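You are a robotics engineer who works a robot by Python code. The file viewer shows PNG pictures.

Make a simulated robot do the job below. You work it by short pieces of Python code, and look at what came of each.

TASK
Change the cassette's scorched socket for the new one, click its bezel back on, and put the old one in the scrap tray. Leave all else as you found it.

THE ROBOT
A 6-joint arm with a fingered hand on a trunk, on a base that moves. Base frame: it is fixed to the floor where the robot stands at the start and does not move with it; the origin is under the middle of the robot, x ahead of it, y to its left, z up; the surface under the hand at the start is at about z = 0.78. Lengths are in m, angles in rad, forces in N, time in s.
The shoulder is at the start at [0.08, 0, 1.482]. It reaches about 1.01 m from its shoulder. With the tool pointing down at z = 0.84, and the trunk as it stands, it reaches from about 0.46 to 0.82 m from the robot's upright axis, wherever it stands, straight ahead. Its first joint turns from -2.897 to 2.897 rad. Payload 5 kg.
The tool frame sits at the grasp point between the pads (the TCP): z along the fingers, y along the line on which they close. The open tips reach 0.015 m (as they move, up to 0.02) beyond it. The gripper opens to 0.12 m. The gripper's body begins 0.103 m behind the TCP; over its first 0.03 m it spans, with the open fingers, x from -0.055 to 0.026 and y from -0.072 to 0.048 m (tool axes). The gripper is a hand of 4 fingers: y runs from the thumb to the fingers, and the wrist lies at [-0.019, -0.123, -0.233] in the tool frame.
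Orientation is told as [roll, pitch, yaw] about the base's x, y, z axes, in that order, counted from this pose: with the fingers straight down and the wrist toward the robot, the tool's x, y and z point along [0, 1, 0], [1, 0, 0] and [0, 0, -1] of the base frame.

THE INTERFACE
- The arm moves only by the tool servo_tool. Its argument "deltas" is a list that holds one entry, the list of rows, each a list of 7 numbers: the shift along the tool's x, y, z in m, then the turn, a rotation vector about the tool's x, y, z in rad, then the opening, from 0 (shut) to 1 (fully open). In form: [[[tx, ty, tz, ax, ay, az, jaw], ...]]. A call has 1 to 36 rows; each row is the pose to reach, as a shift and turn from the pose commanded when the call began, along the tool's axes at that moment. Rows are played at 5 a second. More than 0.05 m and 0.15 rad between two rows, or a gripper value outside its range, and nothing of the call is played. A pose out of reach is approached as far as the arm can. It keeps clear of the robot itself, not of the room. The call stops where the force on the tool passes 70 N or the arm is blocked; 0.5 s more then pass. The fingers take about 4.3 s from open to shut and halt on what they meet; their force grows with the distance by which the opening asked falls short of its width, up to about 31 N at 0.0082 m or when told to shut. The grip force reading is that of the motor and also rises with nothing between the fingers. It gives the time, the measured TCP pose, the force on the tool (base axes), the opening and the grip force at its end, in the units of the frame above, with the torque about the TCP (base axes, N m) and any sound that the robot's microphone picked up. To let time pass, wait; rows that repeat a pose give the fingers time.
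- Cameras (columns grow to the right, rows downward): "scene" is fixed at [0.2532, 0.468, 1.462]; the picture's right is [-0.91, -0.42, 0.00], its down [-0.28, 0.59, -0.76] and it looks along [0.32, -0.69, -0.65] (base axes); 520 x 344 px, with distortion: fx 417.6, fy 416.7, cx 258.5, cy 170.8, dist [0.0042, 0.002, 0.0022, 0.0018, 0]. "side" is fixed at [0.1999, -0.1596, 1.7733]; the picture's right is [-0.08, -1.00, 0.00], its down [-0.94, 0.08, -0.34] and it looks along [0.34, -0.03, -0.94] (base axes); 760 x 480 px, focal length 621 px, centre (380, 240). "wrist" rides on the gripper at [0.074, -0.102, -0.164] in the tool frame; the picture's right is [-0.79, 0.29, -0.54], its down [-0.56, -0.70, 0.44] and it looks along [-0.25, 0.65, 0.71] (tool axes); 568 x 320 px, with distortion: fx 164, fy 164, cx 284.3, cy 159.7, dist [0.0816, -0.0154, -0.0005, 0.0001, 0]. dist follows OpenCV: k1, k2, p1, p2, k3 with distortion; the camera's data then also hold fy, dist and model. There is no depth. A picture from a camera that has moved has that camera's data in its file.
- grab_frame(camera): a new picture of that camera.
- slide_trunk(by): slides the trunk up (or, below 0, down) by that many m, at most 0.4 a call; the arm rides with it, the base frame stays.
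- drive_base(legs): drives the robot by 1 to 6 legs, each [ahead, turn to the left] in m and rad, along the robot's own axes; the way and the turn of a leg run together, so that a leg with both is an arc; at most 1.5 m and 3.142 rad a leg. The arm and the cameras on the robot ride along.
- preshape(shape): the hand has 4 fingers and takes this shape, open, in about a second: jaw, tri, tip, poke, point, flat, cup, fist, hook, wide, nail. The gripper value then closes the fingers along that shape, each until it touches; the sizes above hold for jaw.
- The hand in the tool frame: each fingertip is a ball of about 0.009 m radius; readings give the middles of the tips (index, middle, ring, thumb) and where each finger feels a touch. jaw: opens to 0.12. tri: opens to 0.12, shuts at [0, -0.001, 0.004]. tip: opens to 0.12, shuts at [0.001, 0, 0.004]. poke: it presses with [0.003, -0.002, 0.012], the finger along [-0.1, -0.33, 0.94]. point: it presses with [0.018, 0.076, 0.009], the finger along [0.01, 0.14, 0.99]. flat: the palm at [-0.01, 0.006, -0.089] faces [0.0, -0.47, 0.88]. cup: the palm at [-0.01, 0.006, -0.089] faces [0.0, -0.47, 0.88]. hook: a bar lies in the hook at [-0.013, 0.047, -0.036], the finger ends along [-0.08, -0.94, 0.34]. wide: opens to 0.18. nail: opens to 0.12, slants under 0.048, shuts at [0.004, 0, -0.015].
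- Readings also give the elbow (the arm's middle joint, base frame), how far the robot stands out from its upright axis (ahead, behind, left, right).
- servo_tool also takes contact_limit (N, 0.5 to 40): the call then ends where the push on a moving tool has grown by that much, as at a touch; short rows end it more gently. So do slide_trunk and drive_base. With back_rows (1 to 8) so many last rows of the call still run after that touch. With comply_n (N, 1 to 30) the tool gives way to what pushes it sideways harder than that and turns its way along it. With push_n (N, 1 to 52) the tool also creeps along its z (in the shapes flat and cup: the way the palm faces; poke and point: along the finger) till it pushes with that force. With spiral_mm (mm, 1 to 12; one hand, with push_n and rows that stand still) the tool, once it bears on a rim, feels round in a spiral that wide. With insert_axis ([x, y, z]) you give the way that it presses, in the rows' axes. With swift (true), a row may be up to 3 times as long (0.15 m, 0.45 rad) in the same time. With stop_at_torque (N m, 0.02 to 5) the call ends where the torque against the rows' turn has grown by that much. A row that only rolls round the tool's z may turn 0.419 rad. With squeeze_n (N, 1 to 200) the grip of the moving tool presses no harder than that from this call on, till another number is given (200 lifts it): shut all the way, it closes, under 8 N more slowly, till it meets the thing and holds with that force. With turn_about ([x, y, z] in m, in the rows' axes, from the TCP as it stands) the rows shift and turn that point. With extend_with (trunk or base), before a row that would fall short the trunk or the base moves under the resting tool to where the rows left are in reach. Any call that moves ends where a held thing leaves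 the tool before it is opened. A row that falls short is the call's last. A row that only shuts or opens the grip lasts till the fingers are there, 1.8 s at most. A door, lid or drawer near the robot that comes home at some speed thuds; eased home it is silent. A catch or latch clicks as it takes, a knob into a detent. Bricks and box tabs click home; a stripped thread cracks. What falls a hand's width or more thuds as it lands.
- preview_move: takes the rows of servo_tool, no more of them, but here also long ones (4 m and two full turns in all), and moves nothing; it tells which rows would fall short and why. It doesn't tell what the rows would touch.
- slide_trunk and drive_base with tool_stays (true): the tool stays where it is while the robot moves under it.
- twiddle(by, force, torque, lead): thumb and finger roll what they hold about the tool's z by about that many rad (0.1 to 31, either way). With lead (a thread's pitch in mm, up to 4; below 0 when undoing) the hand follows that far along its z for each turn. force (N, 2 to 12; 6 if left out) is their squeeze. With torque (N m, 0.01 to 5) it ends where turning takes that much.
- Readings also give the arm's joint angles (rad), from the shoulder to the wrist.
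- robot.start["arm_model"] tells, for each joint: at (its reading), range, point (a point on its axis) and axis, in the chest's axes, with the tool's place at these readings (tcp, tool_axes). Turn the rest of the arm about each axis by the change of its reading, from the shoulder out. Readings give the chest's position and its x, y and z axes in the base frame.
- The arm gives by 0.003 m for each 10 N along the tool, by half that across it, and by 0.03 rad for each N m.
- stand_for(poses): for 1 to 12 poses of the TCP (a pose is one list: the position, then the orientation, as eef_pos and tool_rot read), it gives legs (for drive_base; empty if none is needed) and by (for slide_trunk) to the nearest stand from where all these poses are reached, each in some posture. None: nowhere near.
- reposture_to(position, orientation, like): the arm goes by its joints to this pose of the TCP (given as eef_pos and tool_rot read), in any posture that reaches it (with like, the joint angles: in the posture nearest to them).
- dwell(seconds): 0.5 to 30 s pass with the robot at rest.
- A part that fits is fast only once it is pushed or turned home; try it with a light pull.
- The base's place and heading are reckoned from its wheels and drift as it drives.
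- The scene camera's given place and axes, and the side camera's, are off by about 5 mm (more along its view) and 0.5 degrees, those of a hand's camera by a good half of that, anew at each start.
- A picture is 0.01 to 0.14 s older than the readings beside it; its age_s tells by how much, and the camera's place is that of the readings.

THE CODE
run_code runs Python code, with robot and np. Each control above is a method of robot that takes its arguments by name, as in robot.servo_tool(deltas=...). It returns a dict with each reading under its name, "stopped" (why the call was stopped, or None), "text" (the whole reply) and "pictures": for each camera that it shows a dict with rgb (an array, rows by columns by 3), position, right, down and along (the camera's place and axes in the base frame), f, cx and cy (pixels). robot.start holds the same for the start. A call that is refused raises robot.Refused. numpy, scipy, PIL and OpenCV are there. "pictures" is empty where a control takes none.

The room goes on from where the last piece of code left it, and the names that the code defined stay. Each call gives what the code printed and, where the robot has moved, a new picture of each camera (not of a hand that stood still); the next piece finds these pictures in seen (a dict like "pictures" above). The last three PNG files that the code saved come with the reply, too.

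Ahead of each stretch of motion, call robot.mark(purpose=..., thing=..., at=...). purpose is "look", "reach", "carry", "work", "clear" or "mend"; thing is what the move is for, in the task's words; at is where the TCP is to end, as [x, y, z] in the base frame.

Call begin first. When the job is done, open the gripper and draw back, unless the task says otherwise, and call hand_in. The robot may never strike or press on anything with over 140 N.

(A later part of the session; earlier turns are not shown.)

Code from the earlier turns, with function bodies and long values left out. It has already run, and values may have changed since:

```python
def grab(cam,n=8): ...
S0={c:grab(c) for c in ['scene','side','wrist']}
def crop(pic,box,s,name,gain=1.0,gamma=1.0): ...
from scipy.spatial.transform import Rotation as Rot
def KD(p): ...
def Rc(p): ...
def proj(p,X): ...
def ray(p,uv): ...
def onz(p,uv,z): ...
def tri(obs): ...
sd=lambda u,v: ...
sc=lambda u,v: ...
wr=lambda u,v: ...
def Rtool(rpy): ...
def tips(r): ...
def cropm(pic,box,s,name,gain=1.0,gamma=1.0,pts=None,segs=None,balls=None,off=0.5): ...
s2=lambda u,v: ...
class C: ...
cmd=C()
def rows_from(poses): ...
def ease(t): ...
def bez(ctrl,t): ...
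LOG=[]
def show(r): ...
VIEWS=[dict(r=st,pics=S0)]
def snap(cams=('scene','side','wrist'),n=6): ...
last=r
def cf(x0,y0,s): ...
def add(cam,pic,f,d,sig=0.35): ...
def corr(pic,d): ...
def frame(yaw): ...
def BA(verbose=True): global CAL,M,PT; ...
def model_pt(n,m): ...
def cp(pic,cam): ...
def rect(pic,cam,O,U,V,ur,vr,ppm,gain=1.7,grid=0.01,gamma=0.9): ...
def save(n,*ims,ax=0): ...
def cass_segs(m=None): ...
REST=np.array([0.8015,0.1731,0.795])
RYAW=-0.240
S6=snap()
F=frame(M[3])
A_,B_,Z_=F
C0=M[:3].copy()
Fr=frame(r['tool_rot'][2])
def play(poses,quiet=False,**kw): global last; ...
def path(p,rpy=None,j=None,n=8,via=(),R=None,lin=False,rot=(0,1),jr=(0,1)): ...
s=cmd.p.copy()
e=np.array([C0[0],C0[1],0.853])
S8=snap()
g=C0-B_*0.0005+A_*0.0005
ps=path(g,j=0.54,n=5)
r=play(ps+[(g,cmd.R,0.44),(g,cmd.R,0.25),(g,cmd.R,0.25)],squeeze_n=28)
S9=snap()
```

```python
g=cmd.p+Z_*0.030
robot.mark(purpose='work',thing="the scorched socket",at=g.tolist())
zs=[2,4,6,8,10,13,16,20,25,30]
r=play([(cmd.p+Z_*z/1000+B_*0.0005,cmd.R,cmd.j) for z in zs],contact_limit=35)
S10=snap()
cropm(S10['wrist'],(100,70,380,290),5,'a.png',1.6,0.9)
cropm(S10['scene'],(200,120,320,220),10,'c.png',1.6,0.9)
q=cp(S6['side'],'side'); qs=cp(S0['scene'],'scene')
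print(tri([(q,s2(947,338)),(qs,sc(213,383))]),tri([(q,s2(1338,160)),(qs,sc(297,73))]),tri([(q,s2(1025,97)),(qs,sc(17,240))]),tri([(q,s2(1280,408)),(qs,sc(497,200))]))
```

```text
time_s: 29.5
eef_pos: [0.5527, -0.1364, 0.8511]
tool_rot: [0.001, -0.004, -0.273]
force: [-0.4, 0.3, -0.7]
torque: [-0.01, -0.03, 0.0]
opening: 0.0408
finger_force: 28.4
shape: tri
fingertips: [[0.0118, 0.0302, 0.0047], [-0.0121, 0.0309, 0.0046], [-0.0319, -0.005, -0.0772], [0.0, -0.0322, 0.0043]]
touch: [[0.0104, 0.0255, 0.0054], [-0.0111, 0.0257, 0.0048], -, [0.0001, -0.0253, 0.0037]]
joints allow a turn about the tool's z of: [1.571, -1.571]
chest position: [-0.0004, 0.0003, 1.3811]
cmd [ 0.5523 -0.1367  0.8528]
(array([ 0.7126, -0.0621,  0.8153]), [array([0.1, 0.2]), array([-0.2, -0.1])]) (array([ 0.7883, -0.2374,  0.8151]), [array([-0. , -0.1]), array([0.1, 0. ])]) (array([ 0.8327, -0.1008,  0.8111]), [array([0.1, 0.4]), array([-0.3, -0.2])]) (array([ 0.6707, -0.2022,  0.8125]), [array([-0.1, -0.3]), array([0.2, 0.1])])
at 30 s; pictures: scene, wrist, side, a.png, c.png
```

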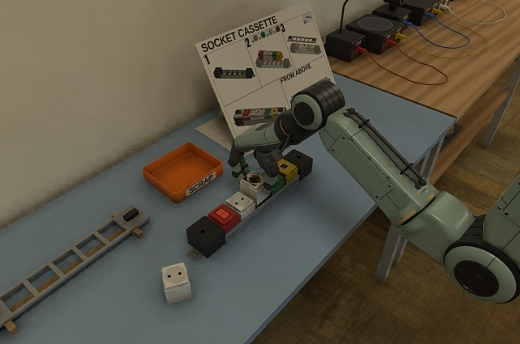

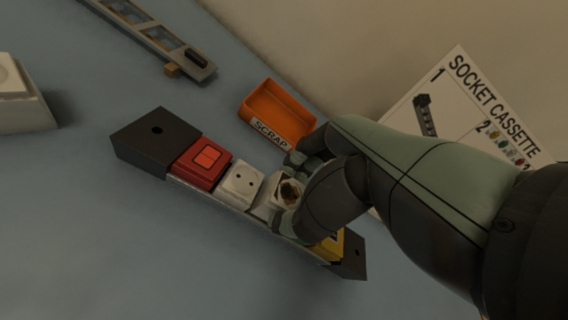

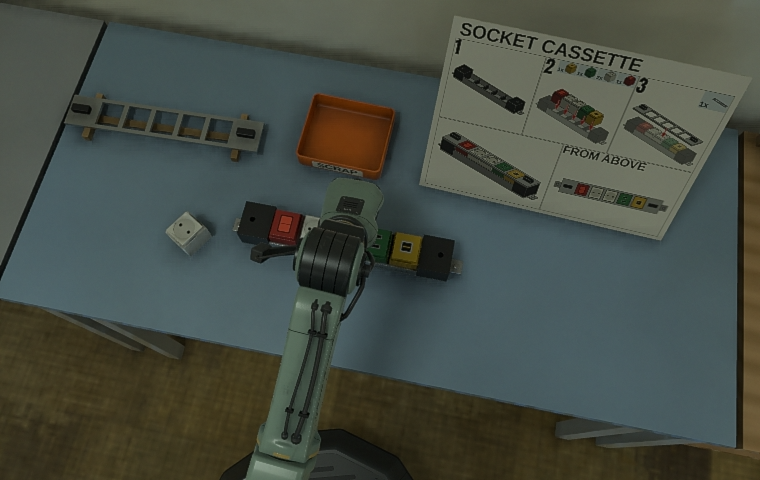

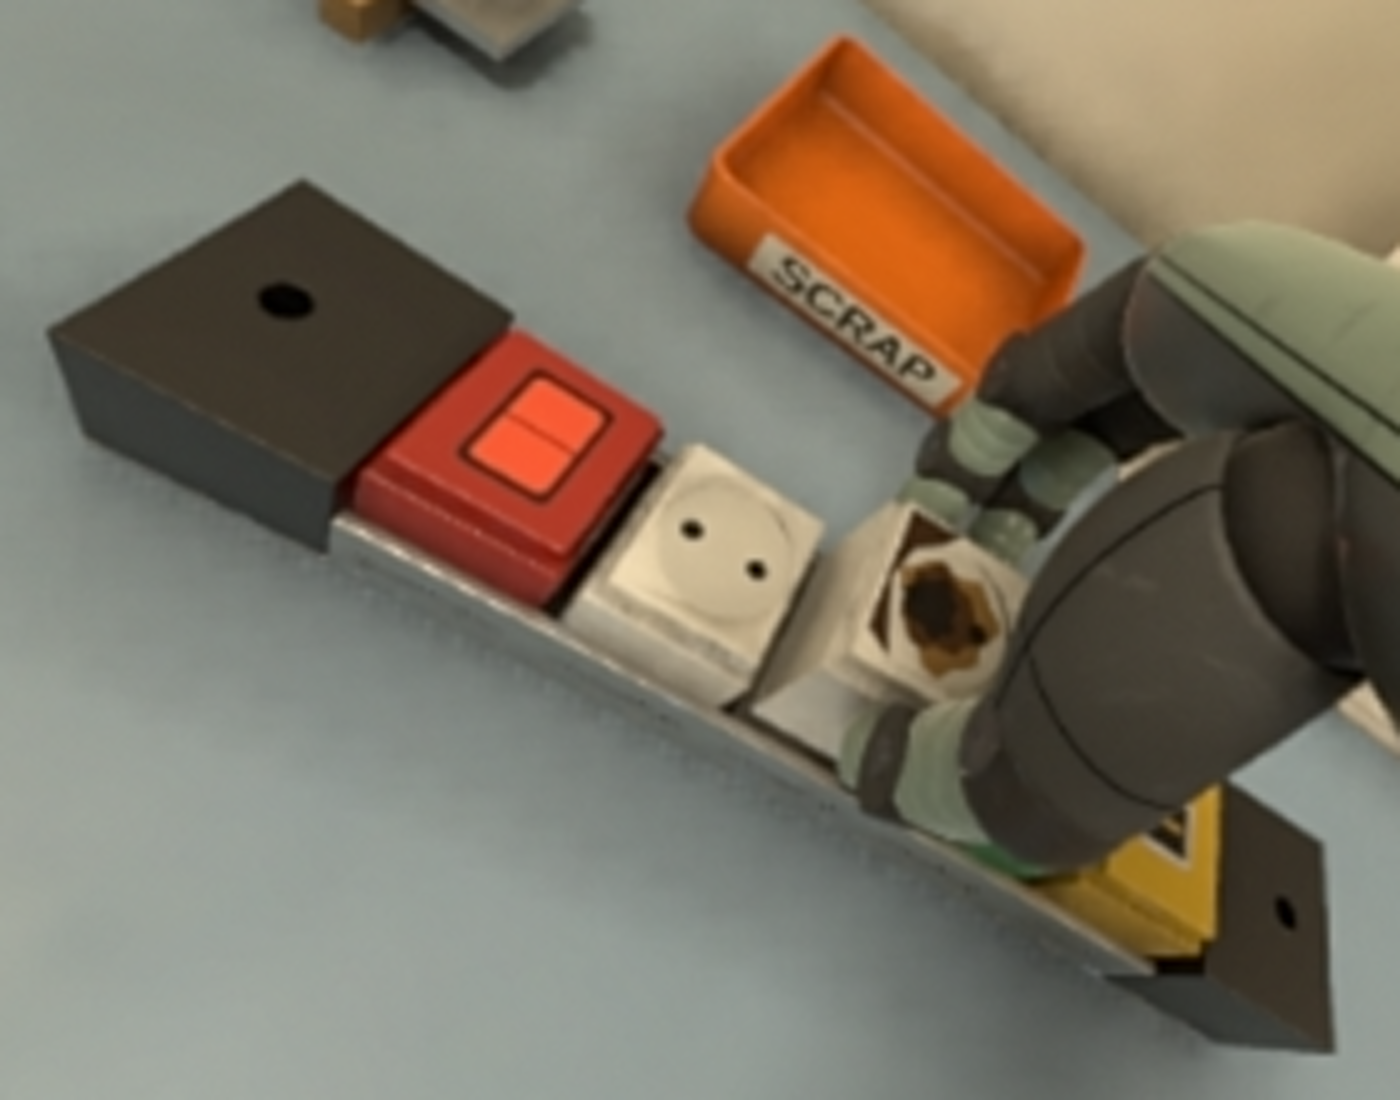

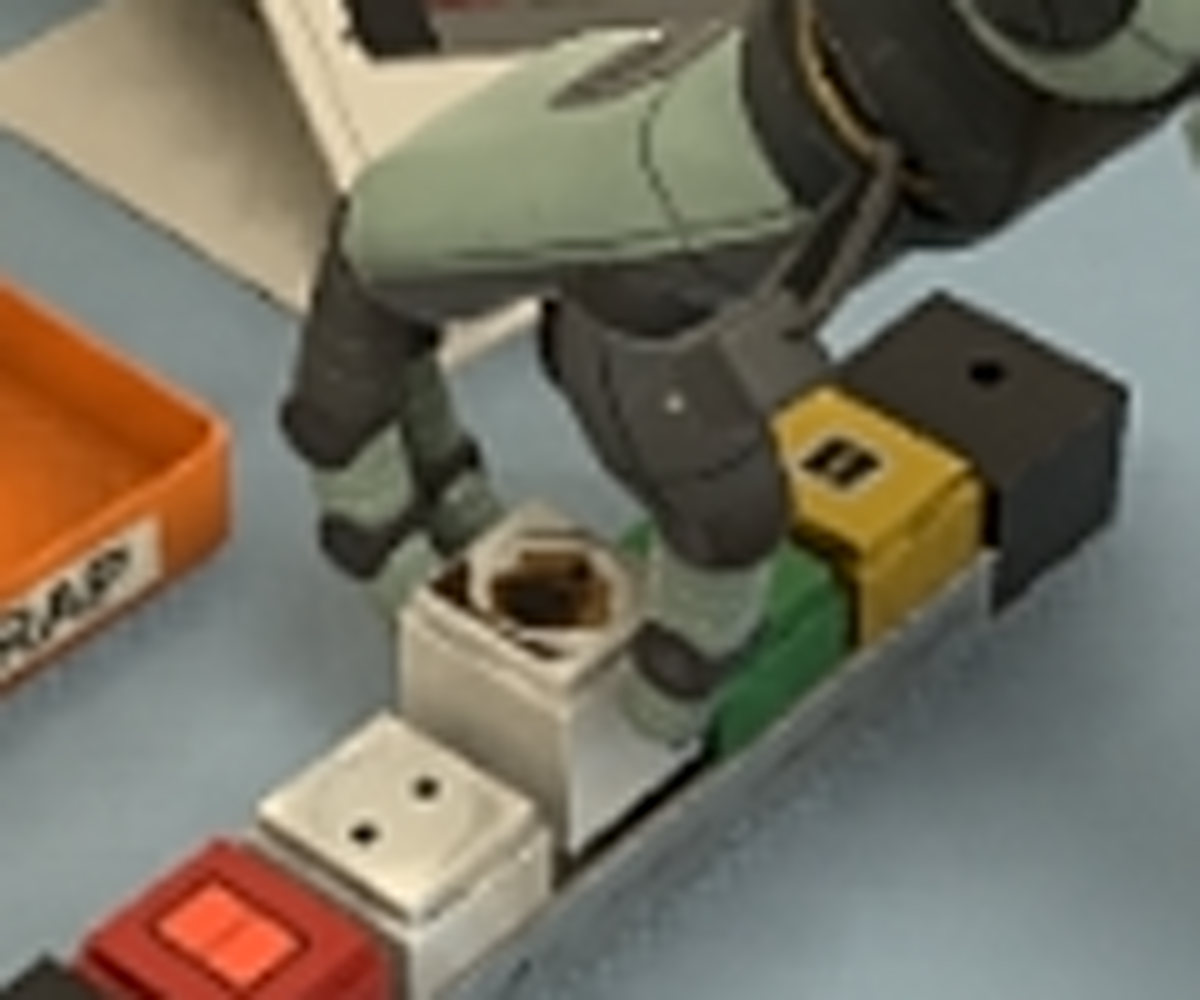

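```python
TR=np.array([0.751,-0.1506,0.83])+A_*0.012
robot.mark(purpose='carry',thing="the scorched socket",at=[TR[0],TR[1],0.82])
s=cmd.p.copy(); e=TR.copy()
r=play(path(e,n=14,via=[[s[0],s[1],0.90],[s[0],s[1],0.91],[s[0],s[1],0.91],[e[0],e[1],0.91],[e[0],e[1],0.88]]),quiet=True)
print(r['eef_pos'],r['force'],r['stopped'])
if not r['stopped']:
    e[2]=0.814
    r=play(path(e,n=6,lin=True),contact_limit=3)
S11=snap()
cropm(S11['wrist'],(100,70,380,290),5,'a.png',1.6,0.9)
```

```text
[0.7552, -0.1379, 0.829] [-0.5, 0.2, -1.2] None
time_s: 34.2
eef_pos: [0.7544, -0.1374, 0.8233]
tool_rot: [0.001, -0.002, -0.273]
force: [1.0, 0.5, 0.3]
torque: [0.0, 0.02, 0.01]
opening: 0.0405
finger_force: 28.3
shape: tri
fingertips: [[0.0118, 0.0302, 0.0047], [-0.0121, 0.0309, 0.0046], [-0.0319, -0.005, -0.0772], [0.0, -0.0322, 0.0043]]
touch: [[0.0115, 0.0256, 0.004], [-0.0122, 0.0243, 0.0049], -, [0.0, -0.0253, 0.0039]]
joints allow a turn about the tool's z of: [1.396, -1.222]
chest position: [-0.0007, 0.0004, 1.3811]
stopped in row 5: the force on the tool changed by as much as was asked; the commanded pose now lies on the row's line, as far along as the tool got
cmd [ 0.7543 -0.1391  0.8233]
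at 34 s; pictures: scene, wrist, side, a.png
```

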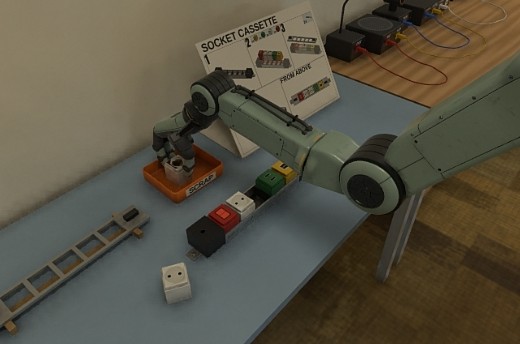

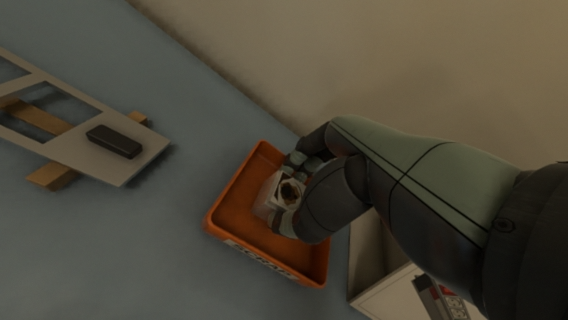

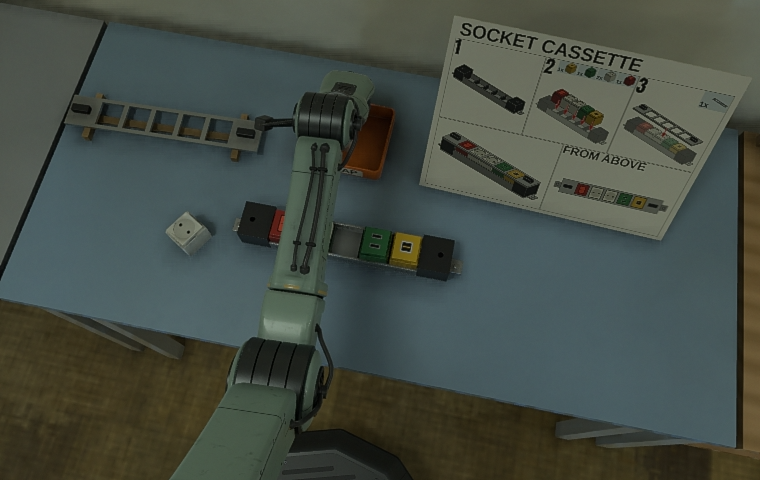

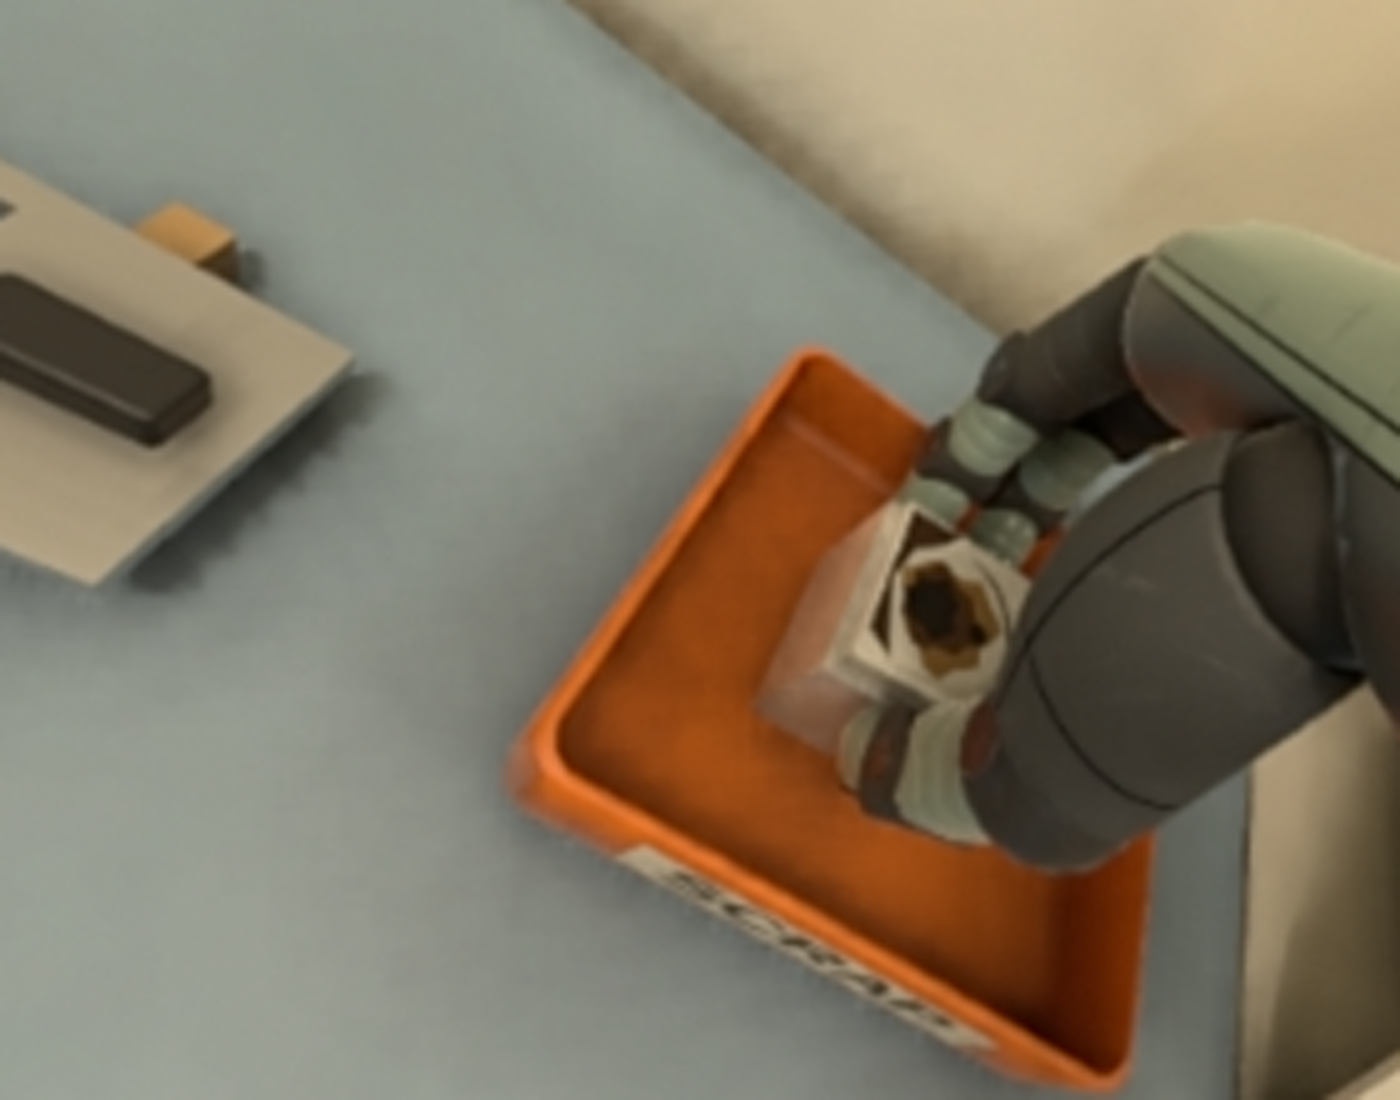

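```python
NEW=M[9:12].copy(); NYAW=M[12]
robot.mark(purpose='clear',thing="the scorched socket",at=cmd.p.tolist())
e=cmd.p.copy()
r=play([(e,cmd.R,0.56),(e,cmd.R,0.56)])
s=cmd.p.copy(); e=np.array([NEW[0],NEW[1],0.852])
ps=path(e,[0,0,NYAW],j=0.58,n=15,via=[[s[0],s[1],0.89],[s[0],s[1],0.91],[e[0]+.01,e[1]-.02,0.90],[e[0],e[1],0.885]],rot=(0.15,0.92),jr=(0.4,0.5))
pv=robot.preview_move(deltas=[rows_from(ps+[(e-Z_*0.036,ps[-1][1],0.58)])])['text']; print(pv)
if r['opening']>0.062 and pv.startswith('every row'):
    robot.mark(purpose='reach',thing="the new socket",at=[NEW[0],NEW[1],0.818])
    r=play(ps); print(r['joint angles'])
    S12=snap()
    Fn=frame(NYAW)
    cropm(S12['wrist'],(100,70,380,290),5,'a.png',1.6,0.9)
    save('b.png',rect(S12['wrist'],'wrist',NEW,-Fn[0],Fn[1],(-.05,.05),(-.05,.05),6000),rect(S0['side'],'side',NEW,-Fn[0],Fn[1],(-.05,.05),(-.05,.05),6000),ax=1)
    save('c.png',rect(S12['side'],'side',C0-Z_*0.027,-A_,B_,(-.08,.08),(-.05,.05),7000))
```

```text
time_s: 35.9
eef_pos: [0.7545, -0.1375, 0.8228]
tool_rot: [0.001, -0.002, -0.273]
force: [-0.7, 0.9, 0.1]
mean force: [0.18, -0.09, 0.44]
torque: [0.01, -0.02, 0.0]
opening: 0.0681
finger_force: 0.1
shape: tri
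fingertips: [[0.0117, 0.0428, 0.005], [-0.0114, 0.0427, 0.0045], [-0.0332, -0.0085, -0.0657], [-0.0001, -0.0445, 0.0041]]
joints allow a turn about the tool's z of: [1.396, -1.222]
chest position: [-0.0004, 0.0003, 1.3811]
cmd [ 0.7543 -0.1391  0.8233]
every row is in reach
fingertips at the last pose, as now bent (base frame): [[0.625, 0.101, 0.811], [0.608, 0.085, 0.811], [0.557, 0.106, 0.882], [0.556, 0.155, 0.812]]
time_s: 39.2
eef_pos: [0.5869, 0.1241, 0.8527]
tool_rot: [-0.007, 0.001, -0.809]
force: [-0.3, -0.8, 0.3]
torque: [-0.01, 0.01, -0.02]
opening: 0.0694
finger_force: 0.0
shape: tri
fingertips: [[0.0117, 0.0443, 0.0051], [-0.0114, 0.0427, 0.0045], [-0.0329, -0.0074, -0.0646], [-0.0001, -0.0445, 0.0041]]
joints allow a turn about the tool's z of: [0.524, -2.793]
chest position: [-0.0005, 0.0004, 1.3811]
cmd [0.5866 0.123  0.852 ]
[-0.456, 0.22, 0.0, 1.738, -0.62, -1.71, 1.098]
at 39 s; pictures: scene, wrist, side, a.png, b.png, c.png
```

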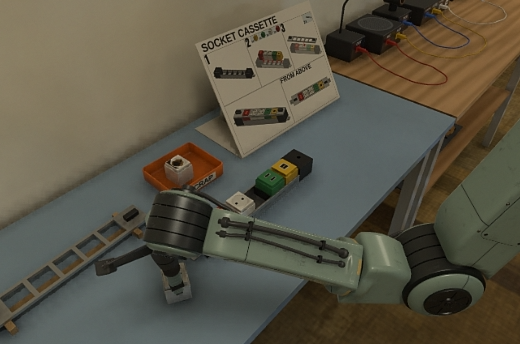

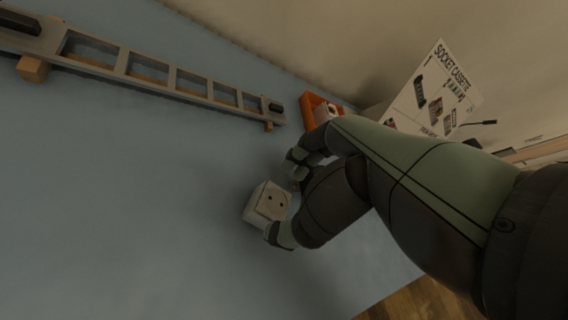

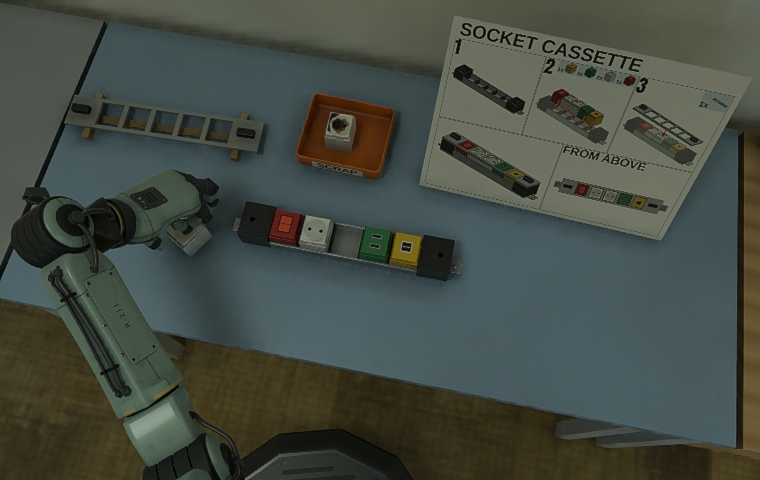

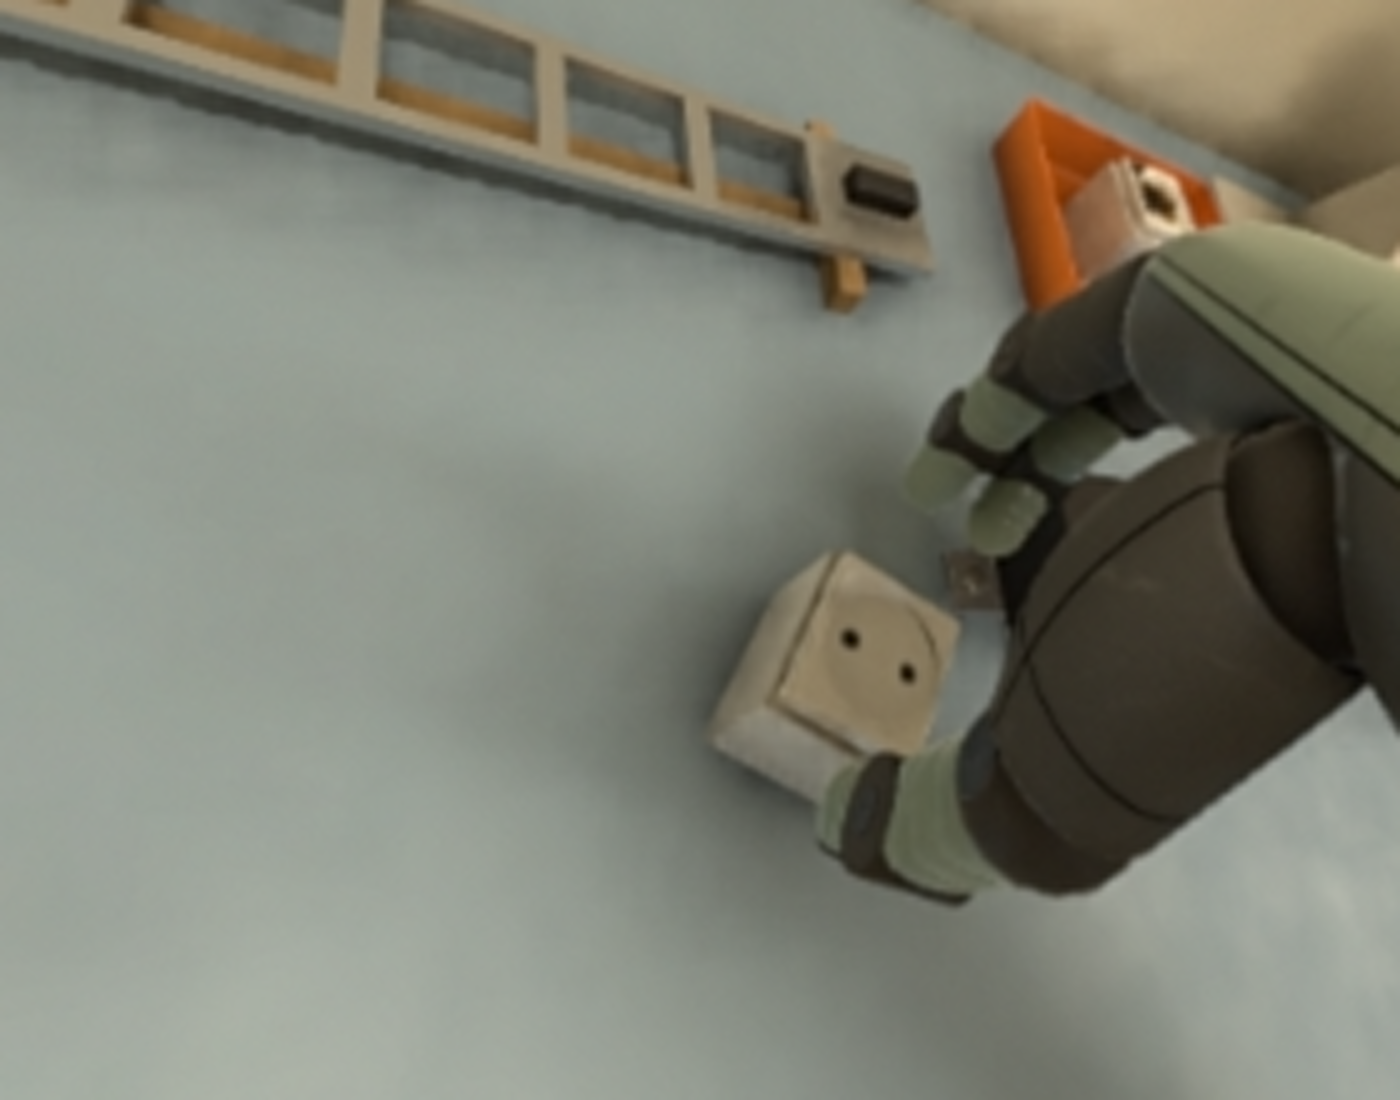

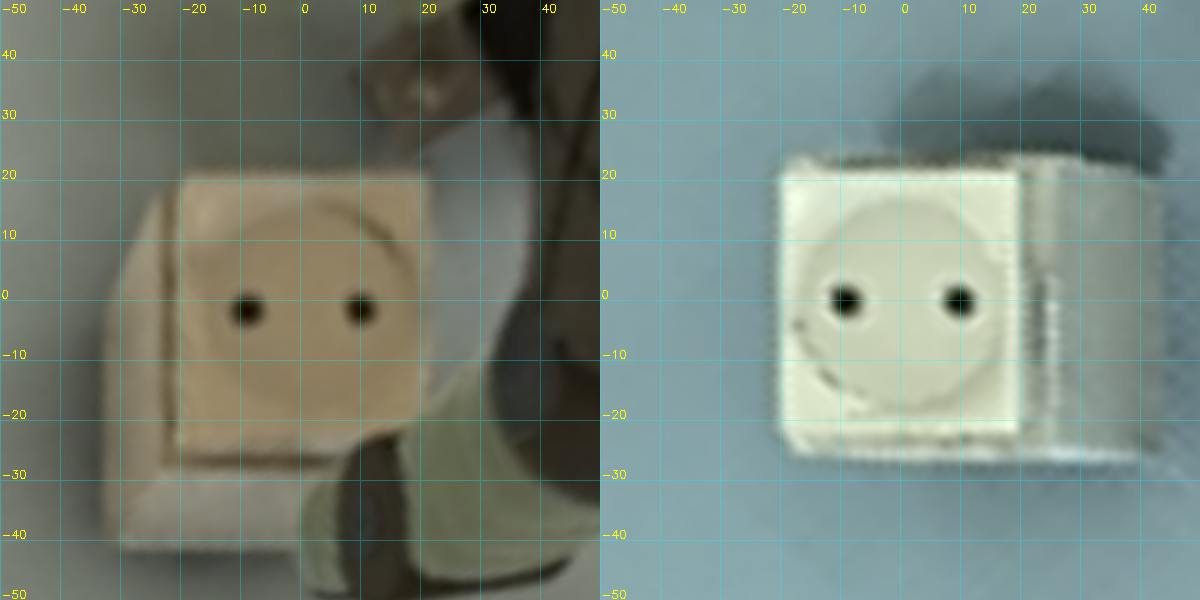

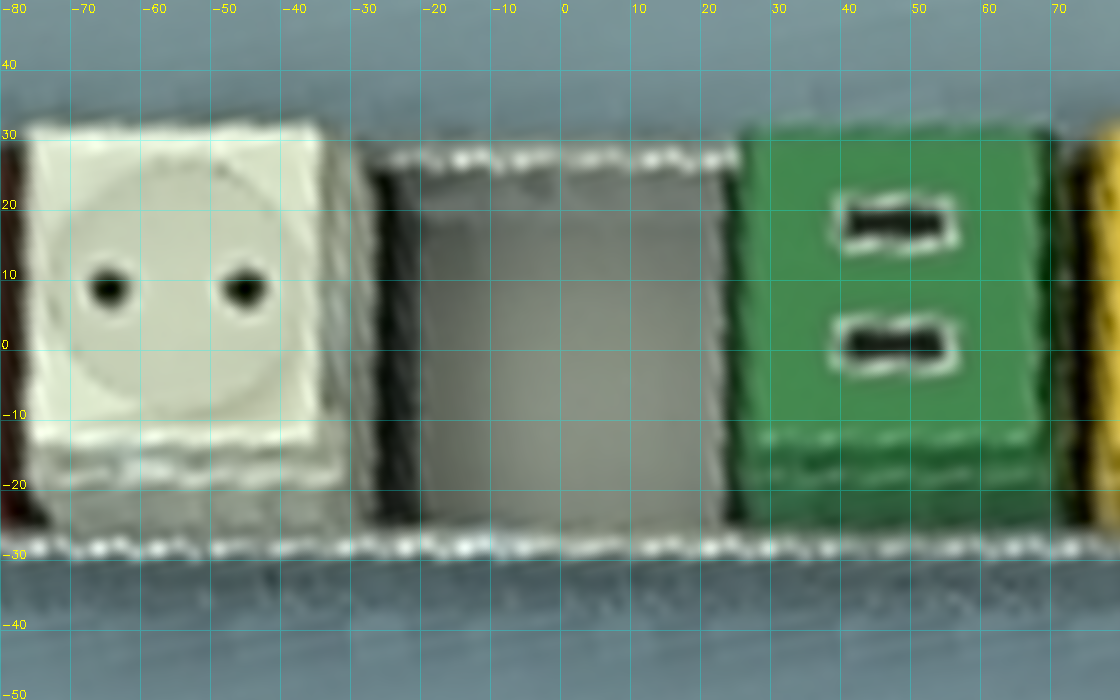

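```python
g=NEW-Fn[1]*0.0008-Fn[0]*0.0003; g[2]=0.8190
ps=path(g,j=0.54,n=5)
r=play(ps+[(g,cmd.R,0.44),(g,cmd.R,0.25),(g,cmd.R,0.25)],squeeze_n=28)
S13=snap()
def toolview(pic,r,z,ur=(-.04,.04),vr=(-.04,.04),ppm=7000,gain=2.0):
    R=Rtool(r['tool_rot']); return rect(pic,'wrist',np.array(r['eef_pos'])+R[:,2]*z,-R[:,0],R[:,1],ur,vr,ppm,gain=gain)
V9=[v for v in VIEWS if v['pics'] is S10][0]
save('b.png',toolview(S13['wrist'],r,-0.0099),toolview(S10['wrist'],V9['r'],-0.0099),ax=1)
cropm(S13['wrist'],(100,70,380,290),5,'a.png',1.8,0.9)
```

```text
time_s: 42.6
eef_pos: [0.5857, 0.1244, 0.8191]
tool_rot: [-0.007, 0.002, -0.809]
force: [-0.5, 0.5, -0.2]
mean force: [-0.04, 0.03, -0.02]
torque: [0.02, 0.01, 0.02]
opening: 0.0416
finger_force: 28.3
shape: tri
fingertips: [[0.0121, 0.0308, 0.0049], [-0.0106, 0.0301, 0.0045], [-0.0329, -0.0076, -0.0726], [0.0002, -0.0318, 0.0026]]
touch: [[0.0122, 0.0246, 0.0056], [-0.0118, 0.0249, 0.0057], -, [0.0, -0.025, 0.0034]]
joints allow a turn about the tool's z of: [0.698, -3.142]
chest position: [-0.0004, 0.0005, 1.3811]
cmd [0.5858 0.1233 0.819 ]
at 43 s; pictures: scene, wrist, side, b.png, a.png
```

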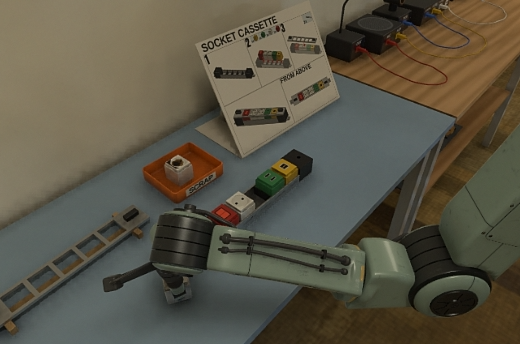

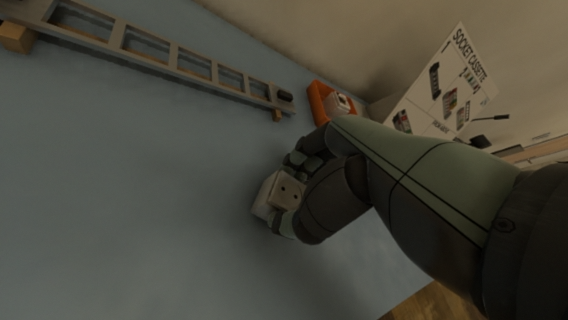

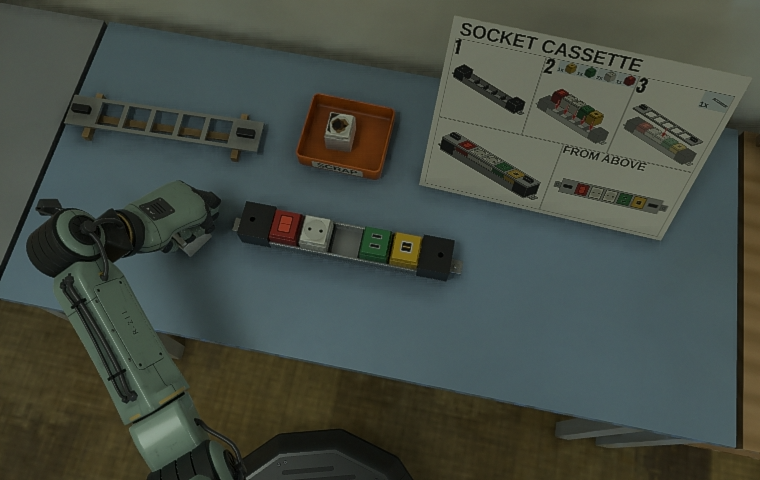

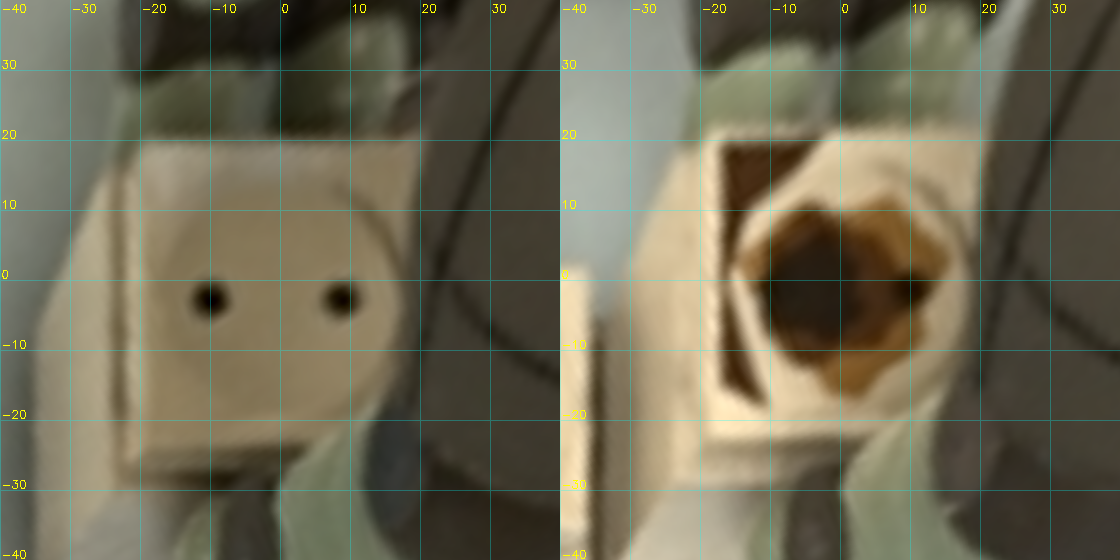

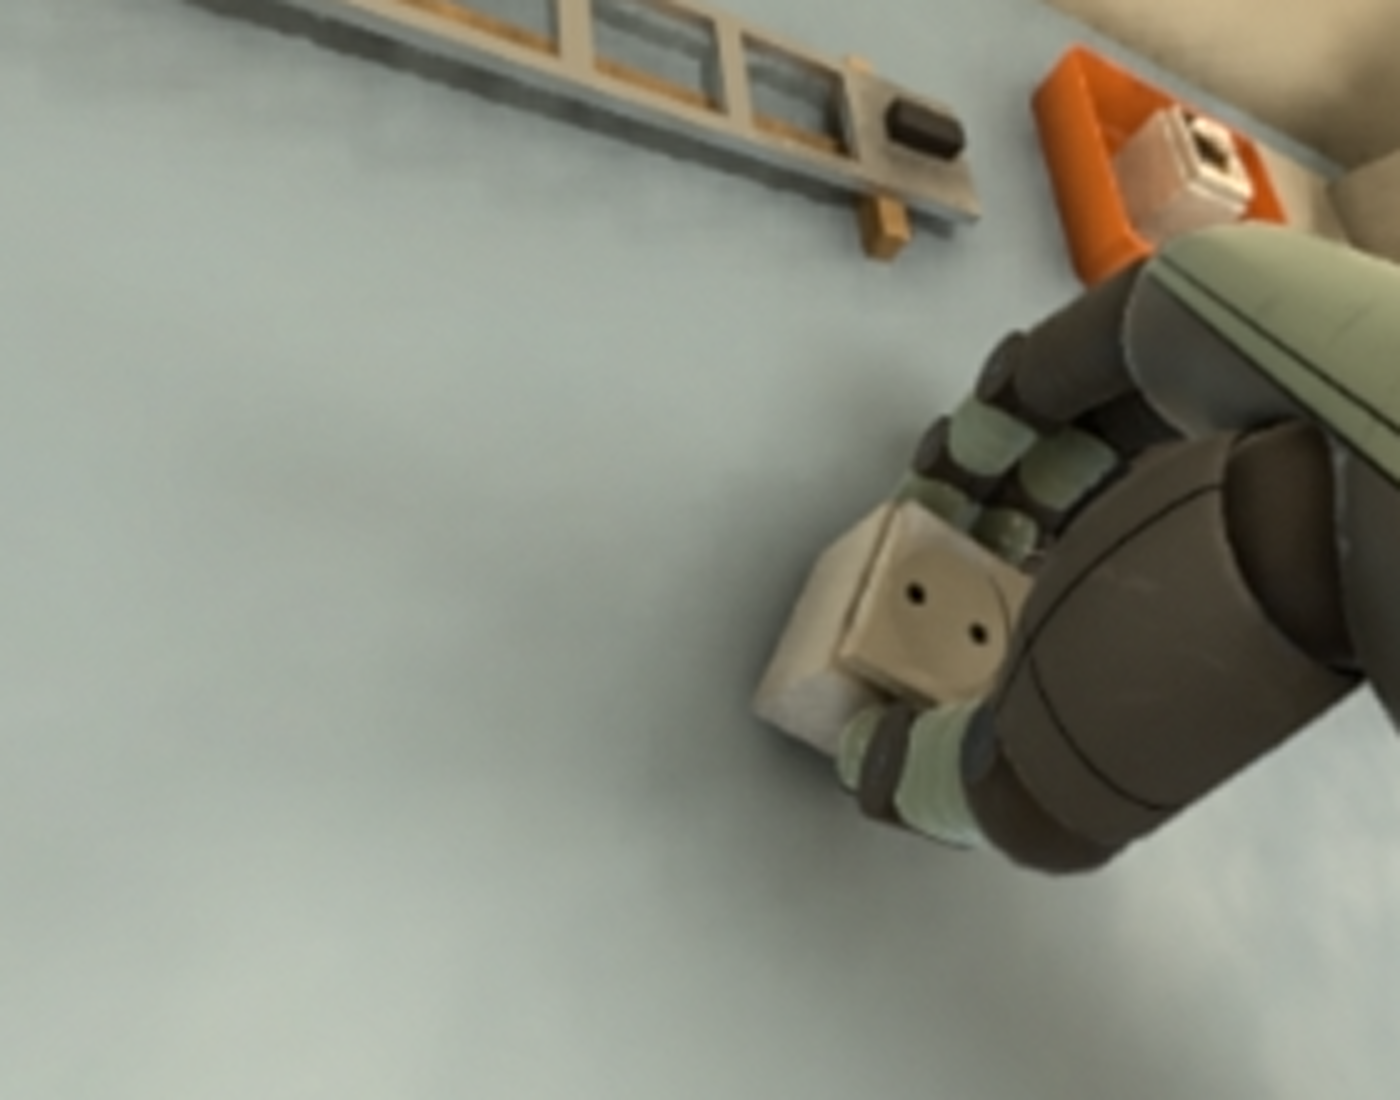

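```python
BAY=np.array([0.5524,-0.1362,0.824])
robot.mark(purpose='carry',thing="the new socket",at=BAY.tolist())
s=cmd.p.copy(); e=np.array([BAY[0],BAY[1],0.880])
ps=path(e,[0,0,M[3]],n=15,via=[[s[0],s[1],0.89],[s[0],s[1],0.92],[e[0],e[1]+.02,0.915],[e[0],e[1],0.905]],rot=(0.1,0.88))
r=play(ps)
S14=snap()
save('b.png',toolview(S14['wrist'],r,-0.008),toolview(S10['wrist'],V9['r'],-0.0099),ax=1)
cropm(S14['wrist'],(100,70,380,290),5,'a.png',1.8,0.9)
save('c.png',*[rect(S['wrist'],'wrist',C0,-A_,B_,(-.19,.08),(-.04,.04),5000) for S in (S14,S10,S9)])
```

```text
time_s: 46.1
eef_pos: [0.5526, -0.1356, 0.8795]
tool_rot: [-0.002, -0.005, -0.278]
force: [-1.0, 0.8, -0.7]
torque: [0.01, 0.05, 0.0]
opening: 0.0414
finger_force: 27.5
shape: tri
fingertips: [[0.0121, 0.0308, 0.0049], [-0.0113, 0.0312, 0.0053], [-0.0325, -0.0053, -0.0779], [0.0002, -0.0318, 0.0026]]
touch: [[0.0113, 0.0252, 0.0051], [-0.0114, 0.0254, 0.005], -, [-0.0004, -0.0237, 0.003]]
joints allow a turn about the tool's z of: [1.396, -1.571]
chest position: [-0.0003, 0.0003, 1.3811]
cmd [ 0.5524 -0.1362  0.88  ]
at 46 s; pictures: scene, wrist, side, b.png, a.png, c.png
```

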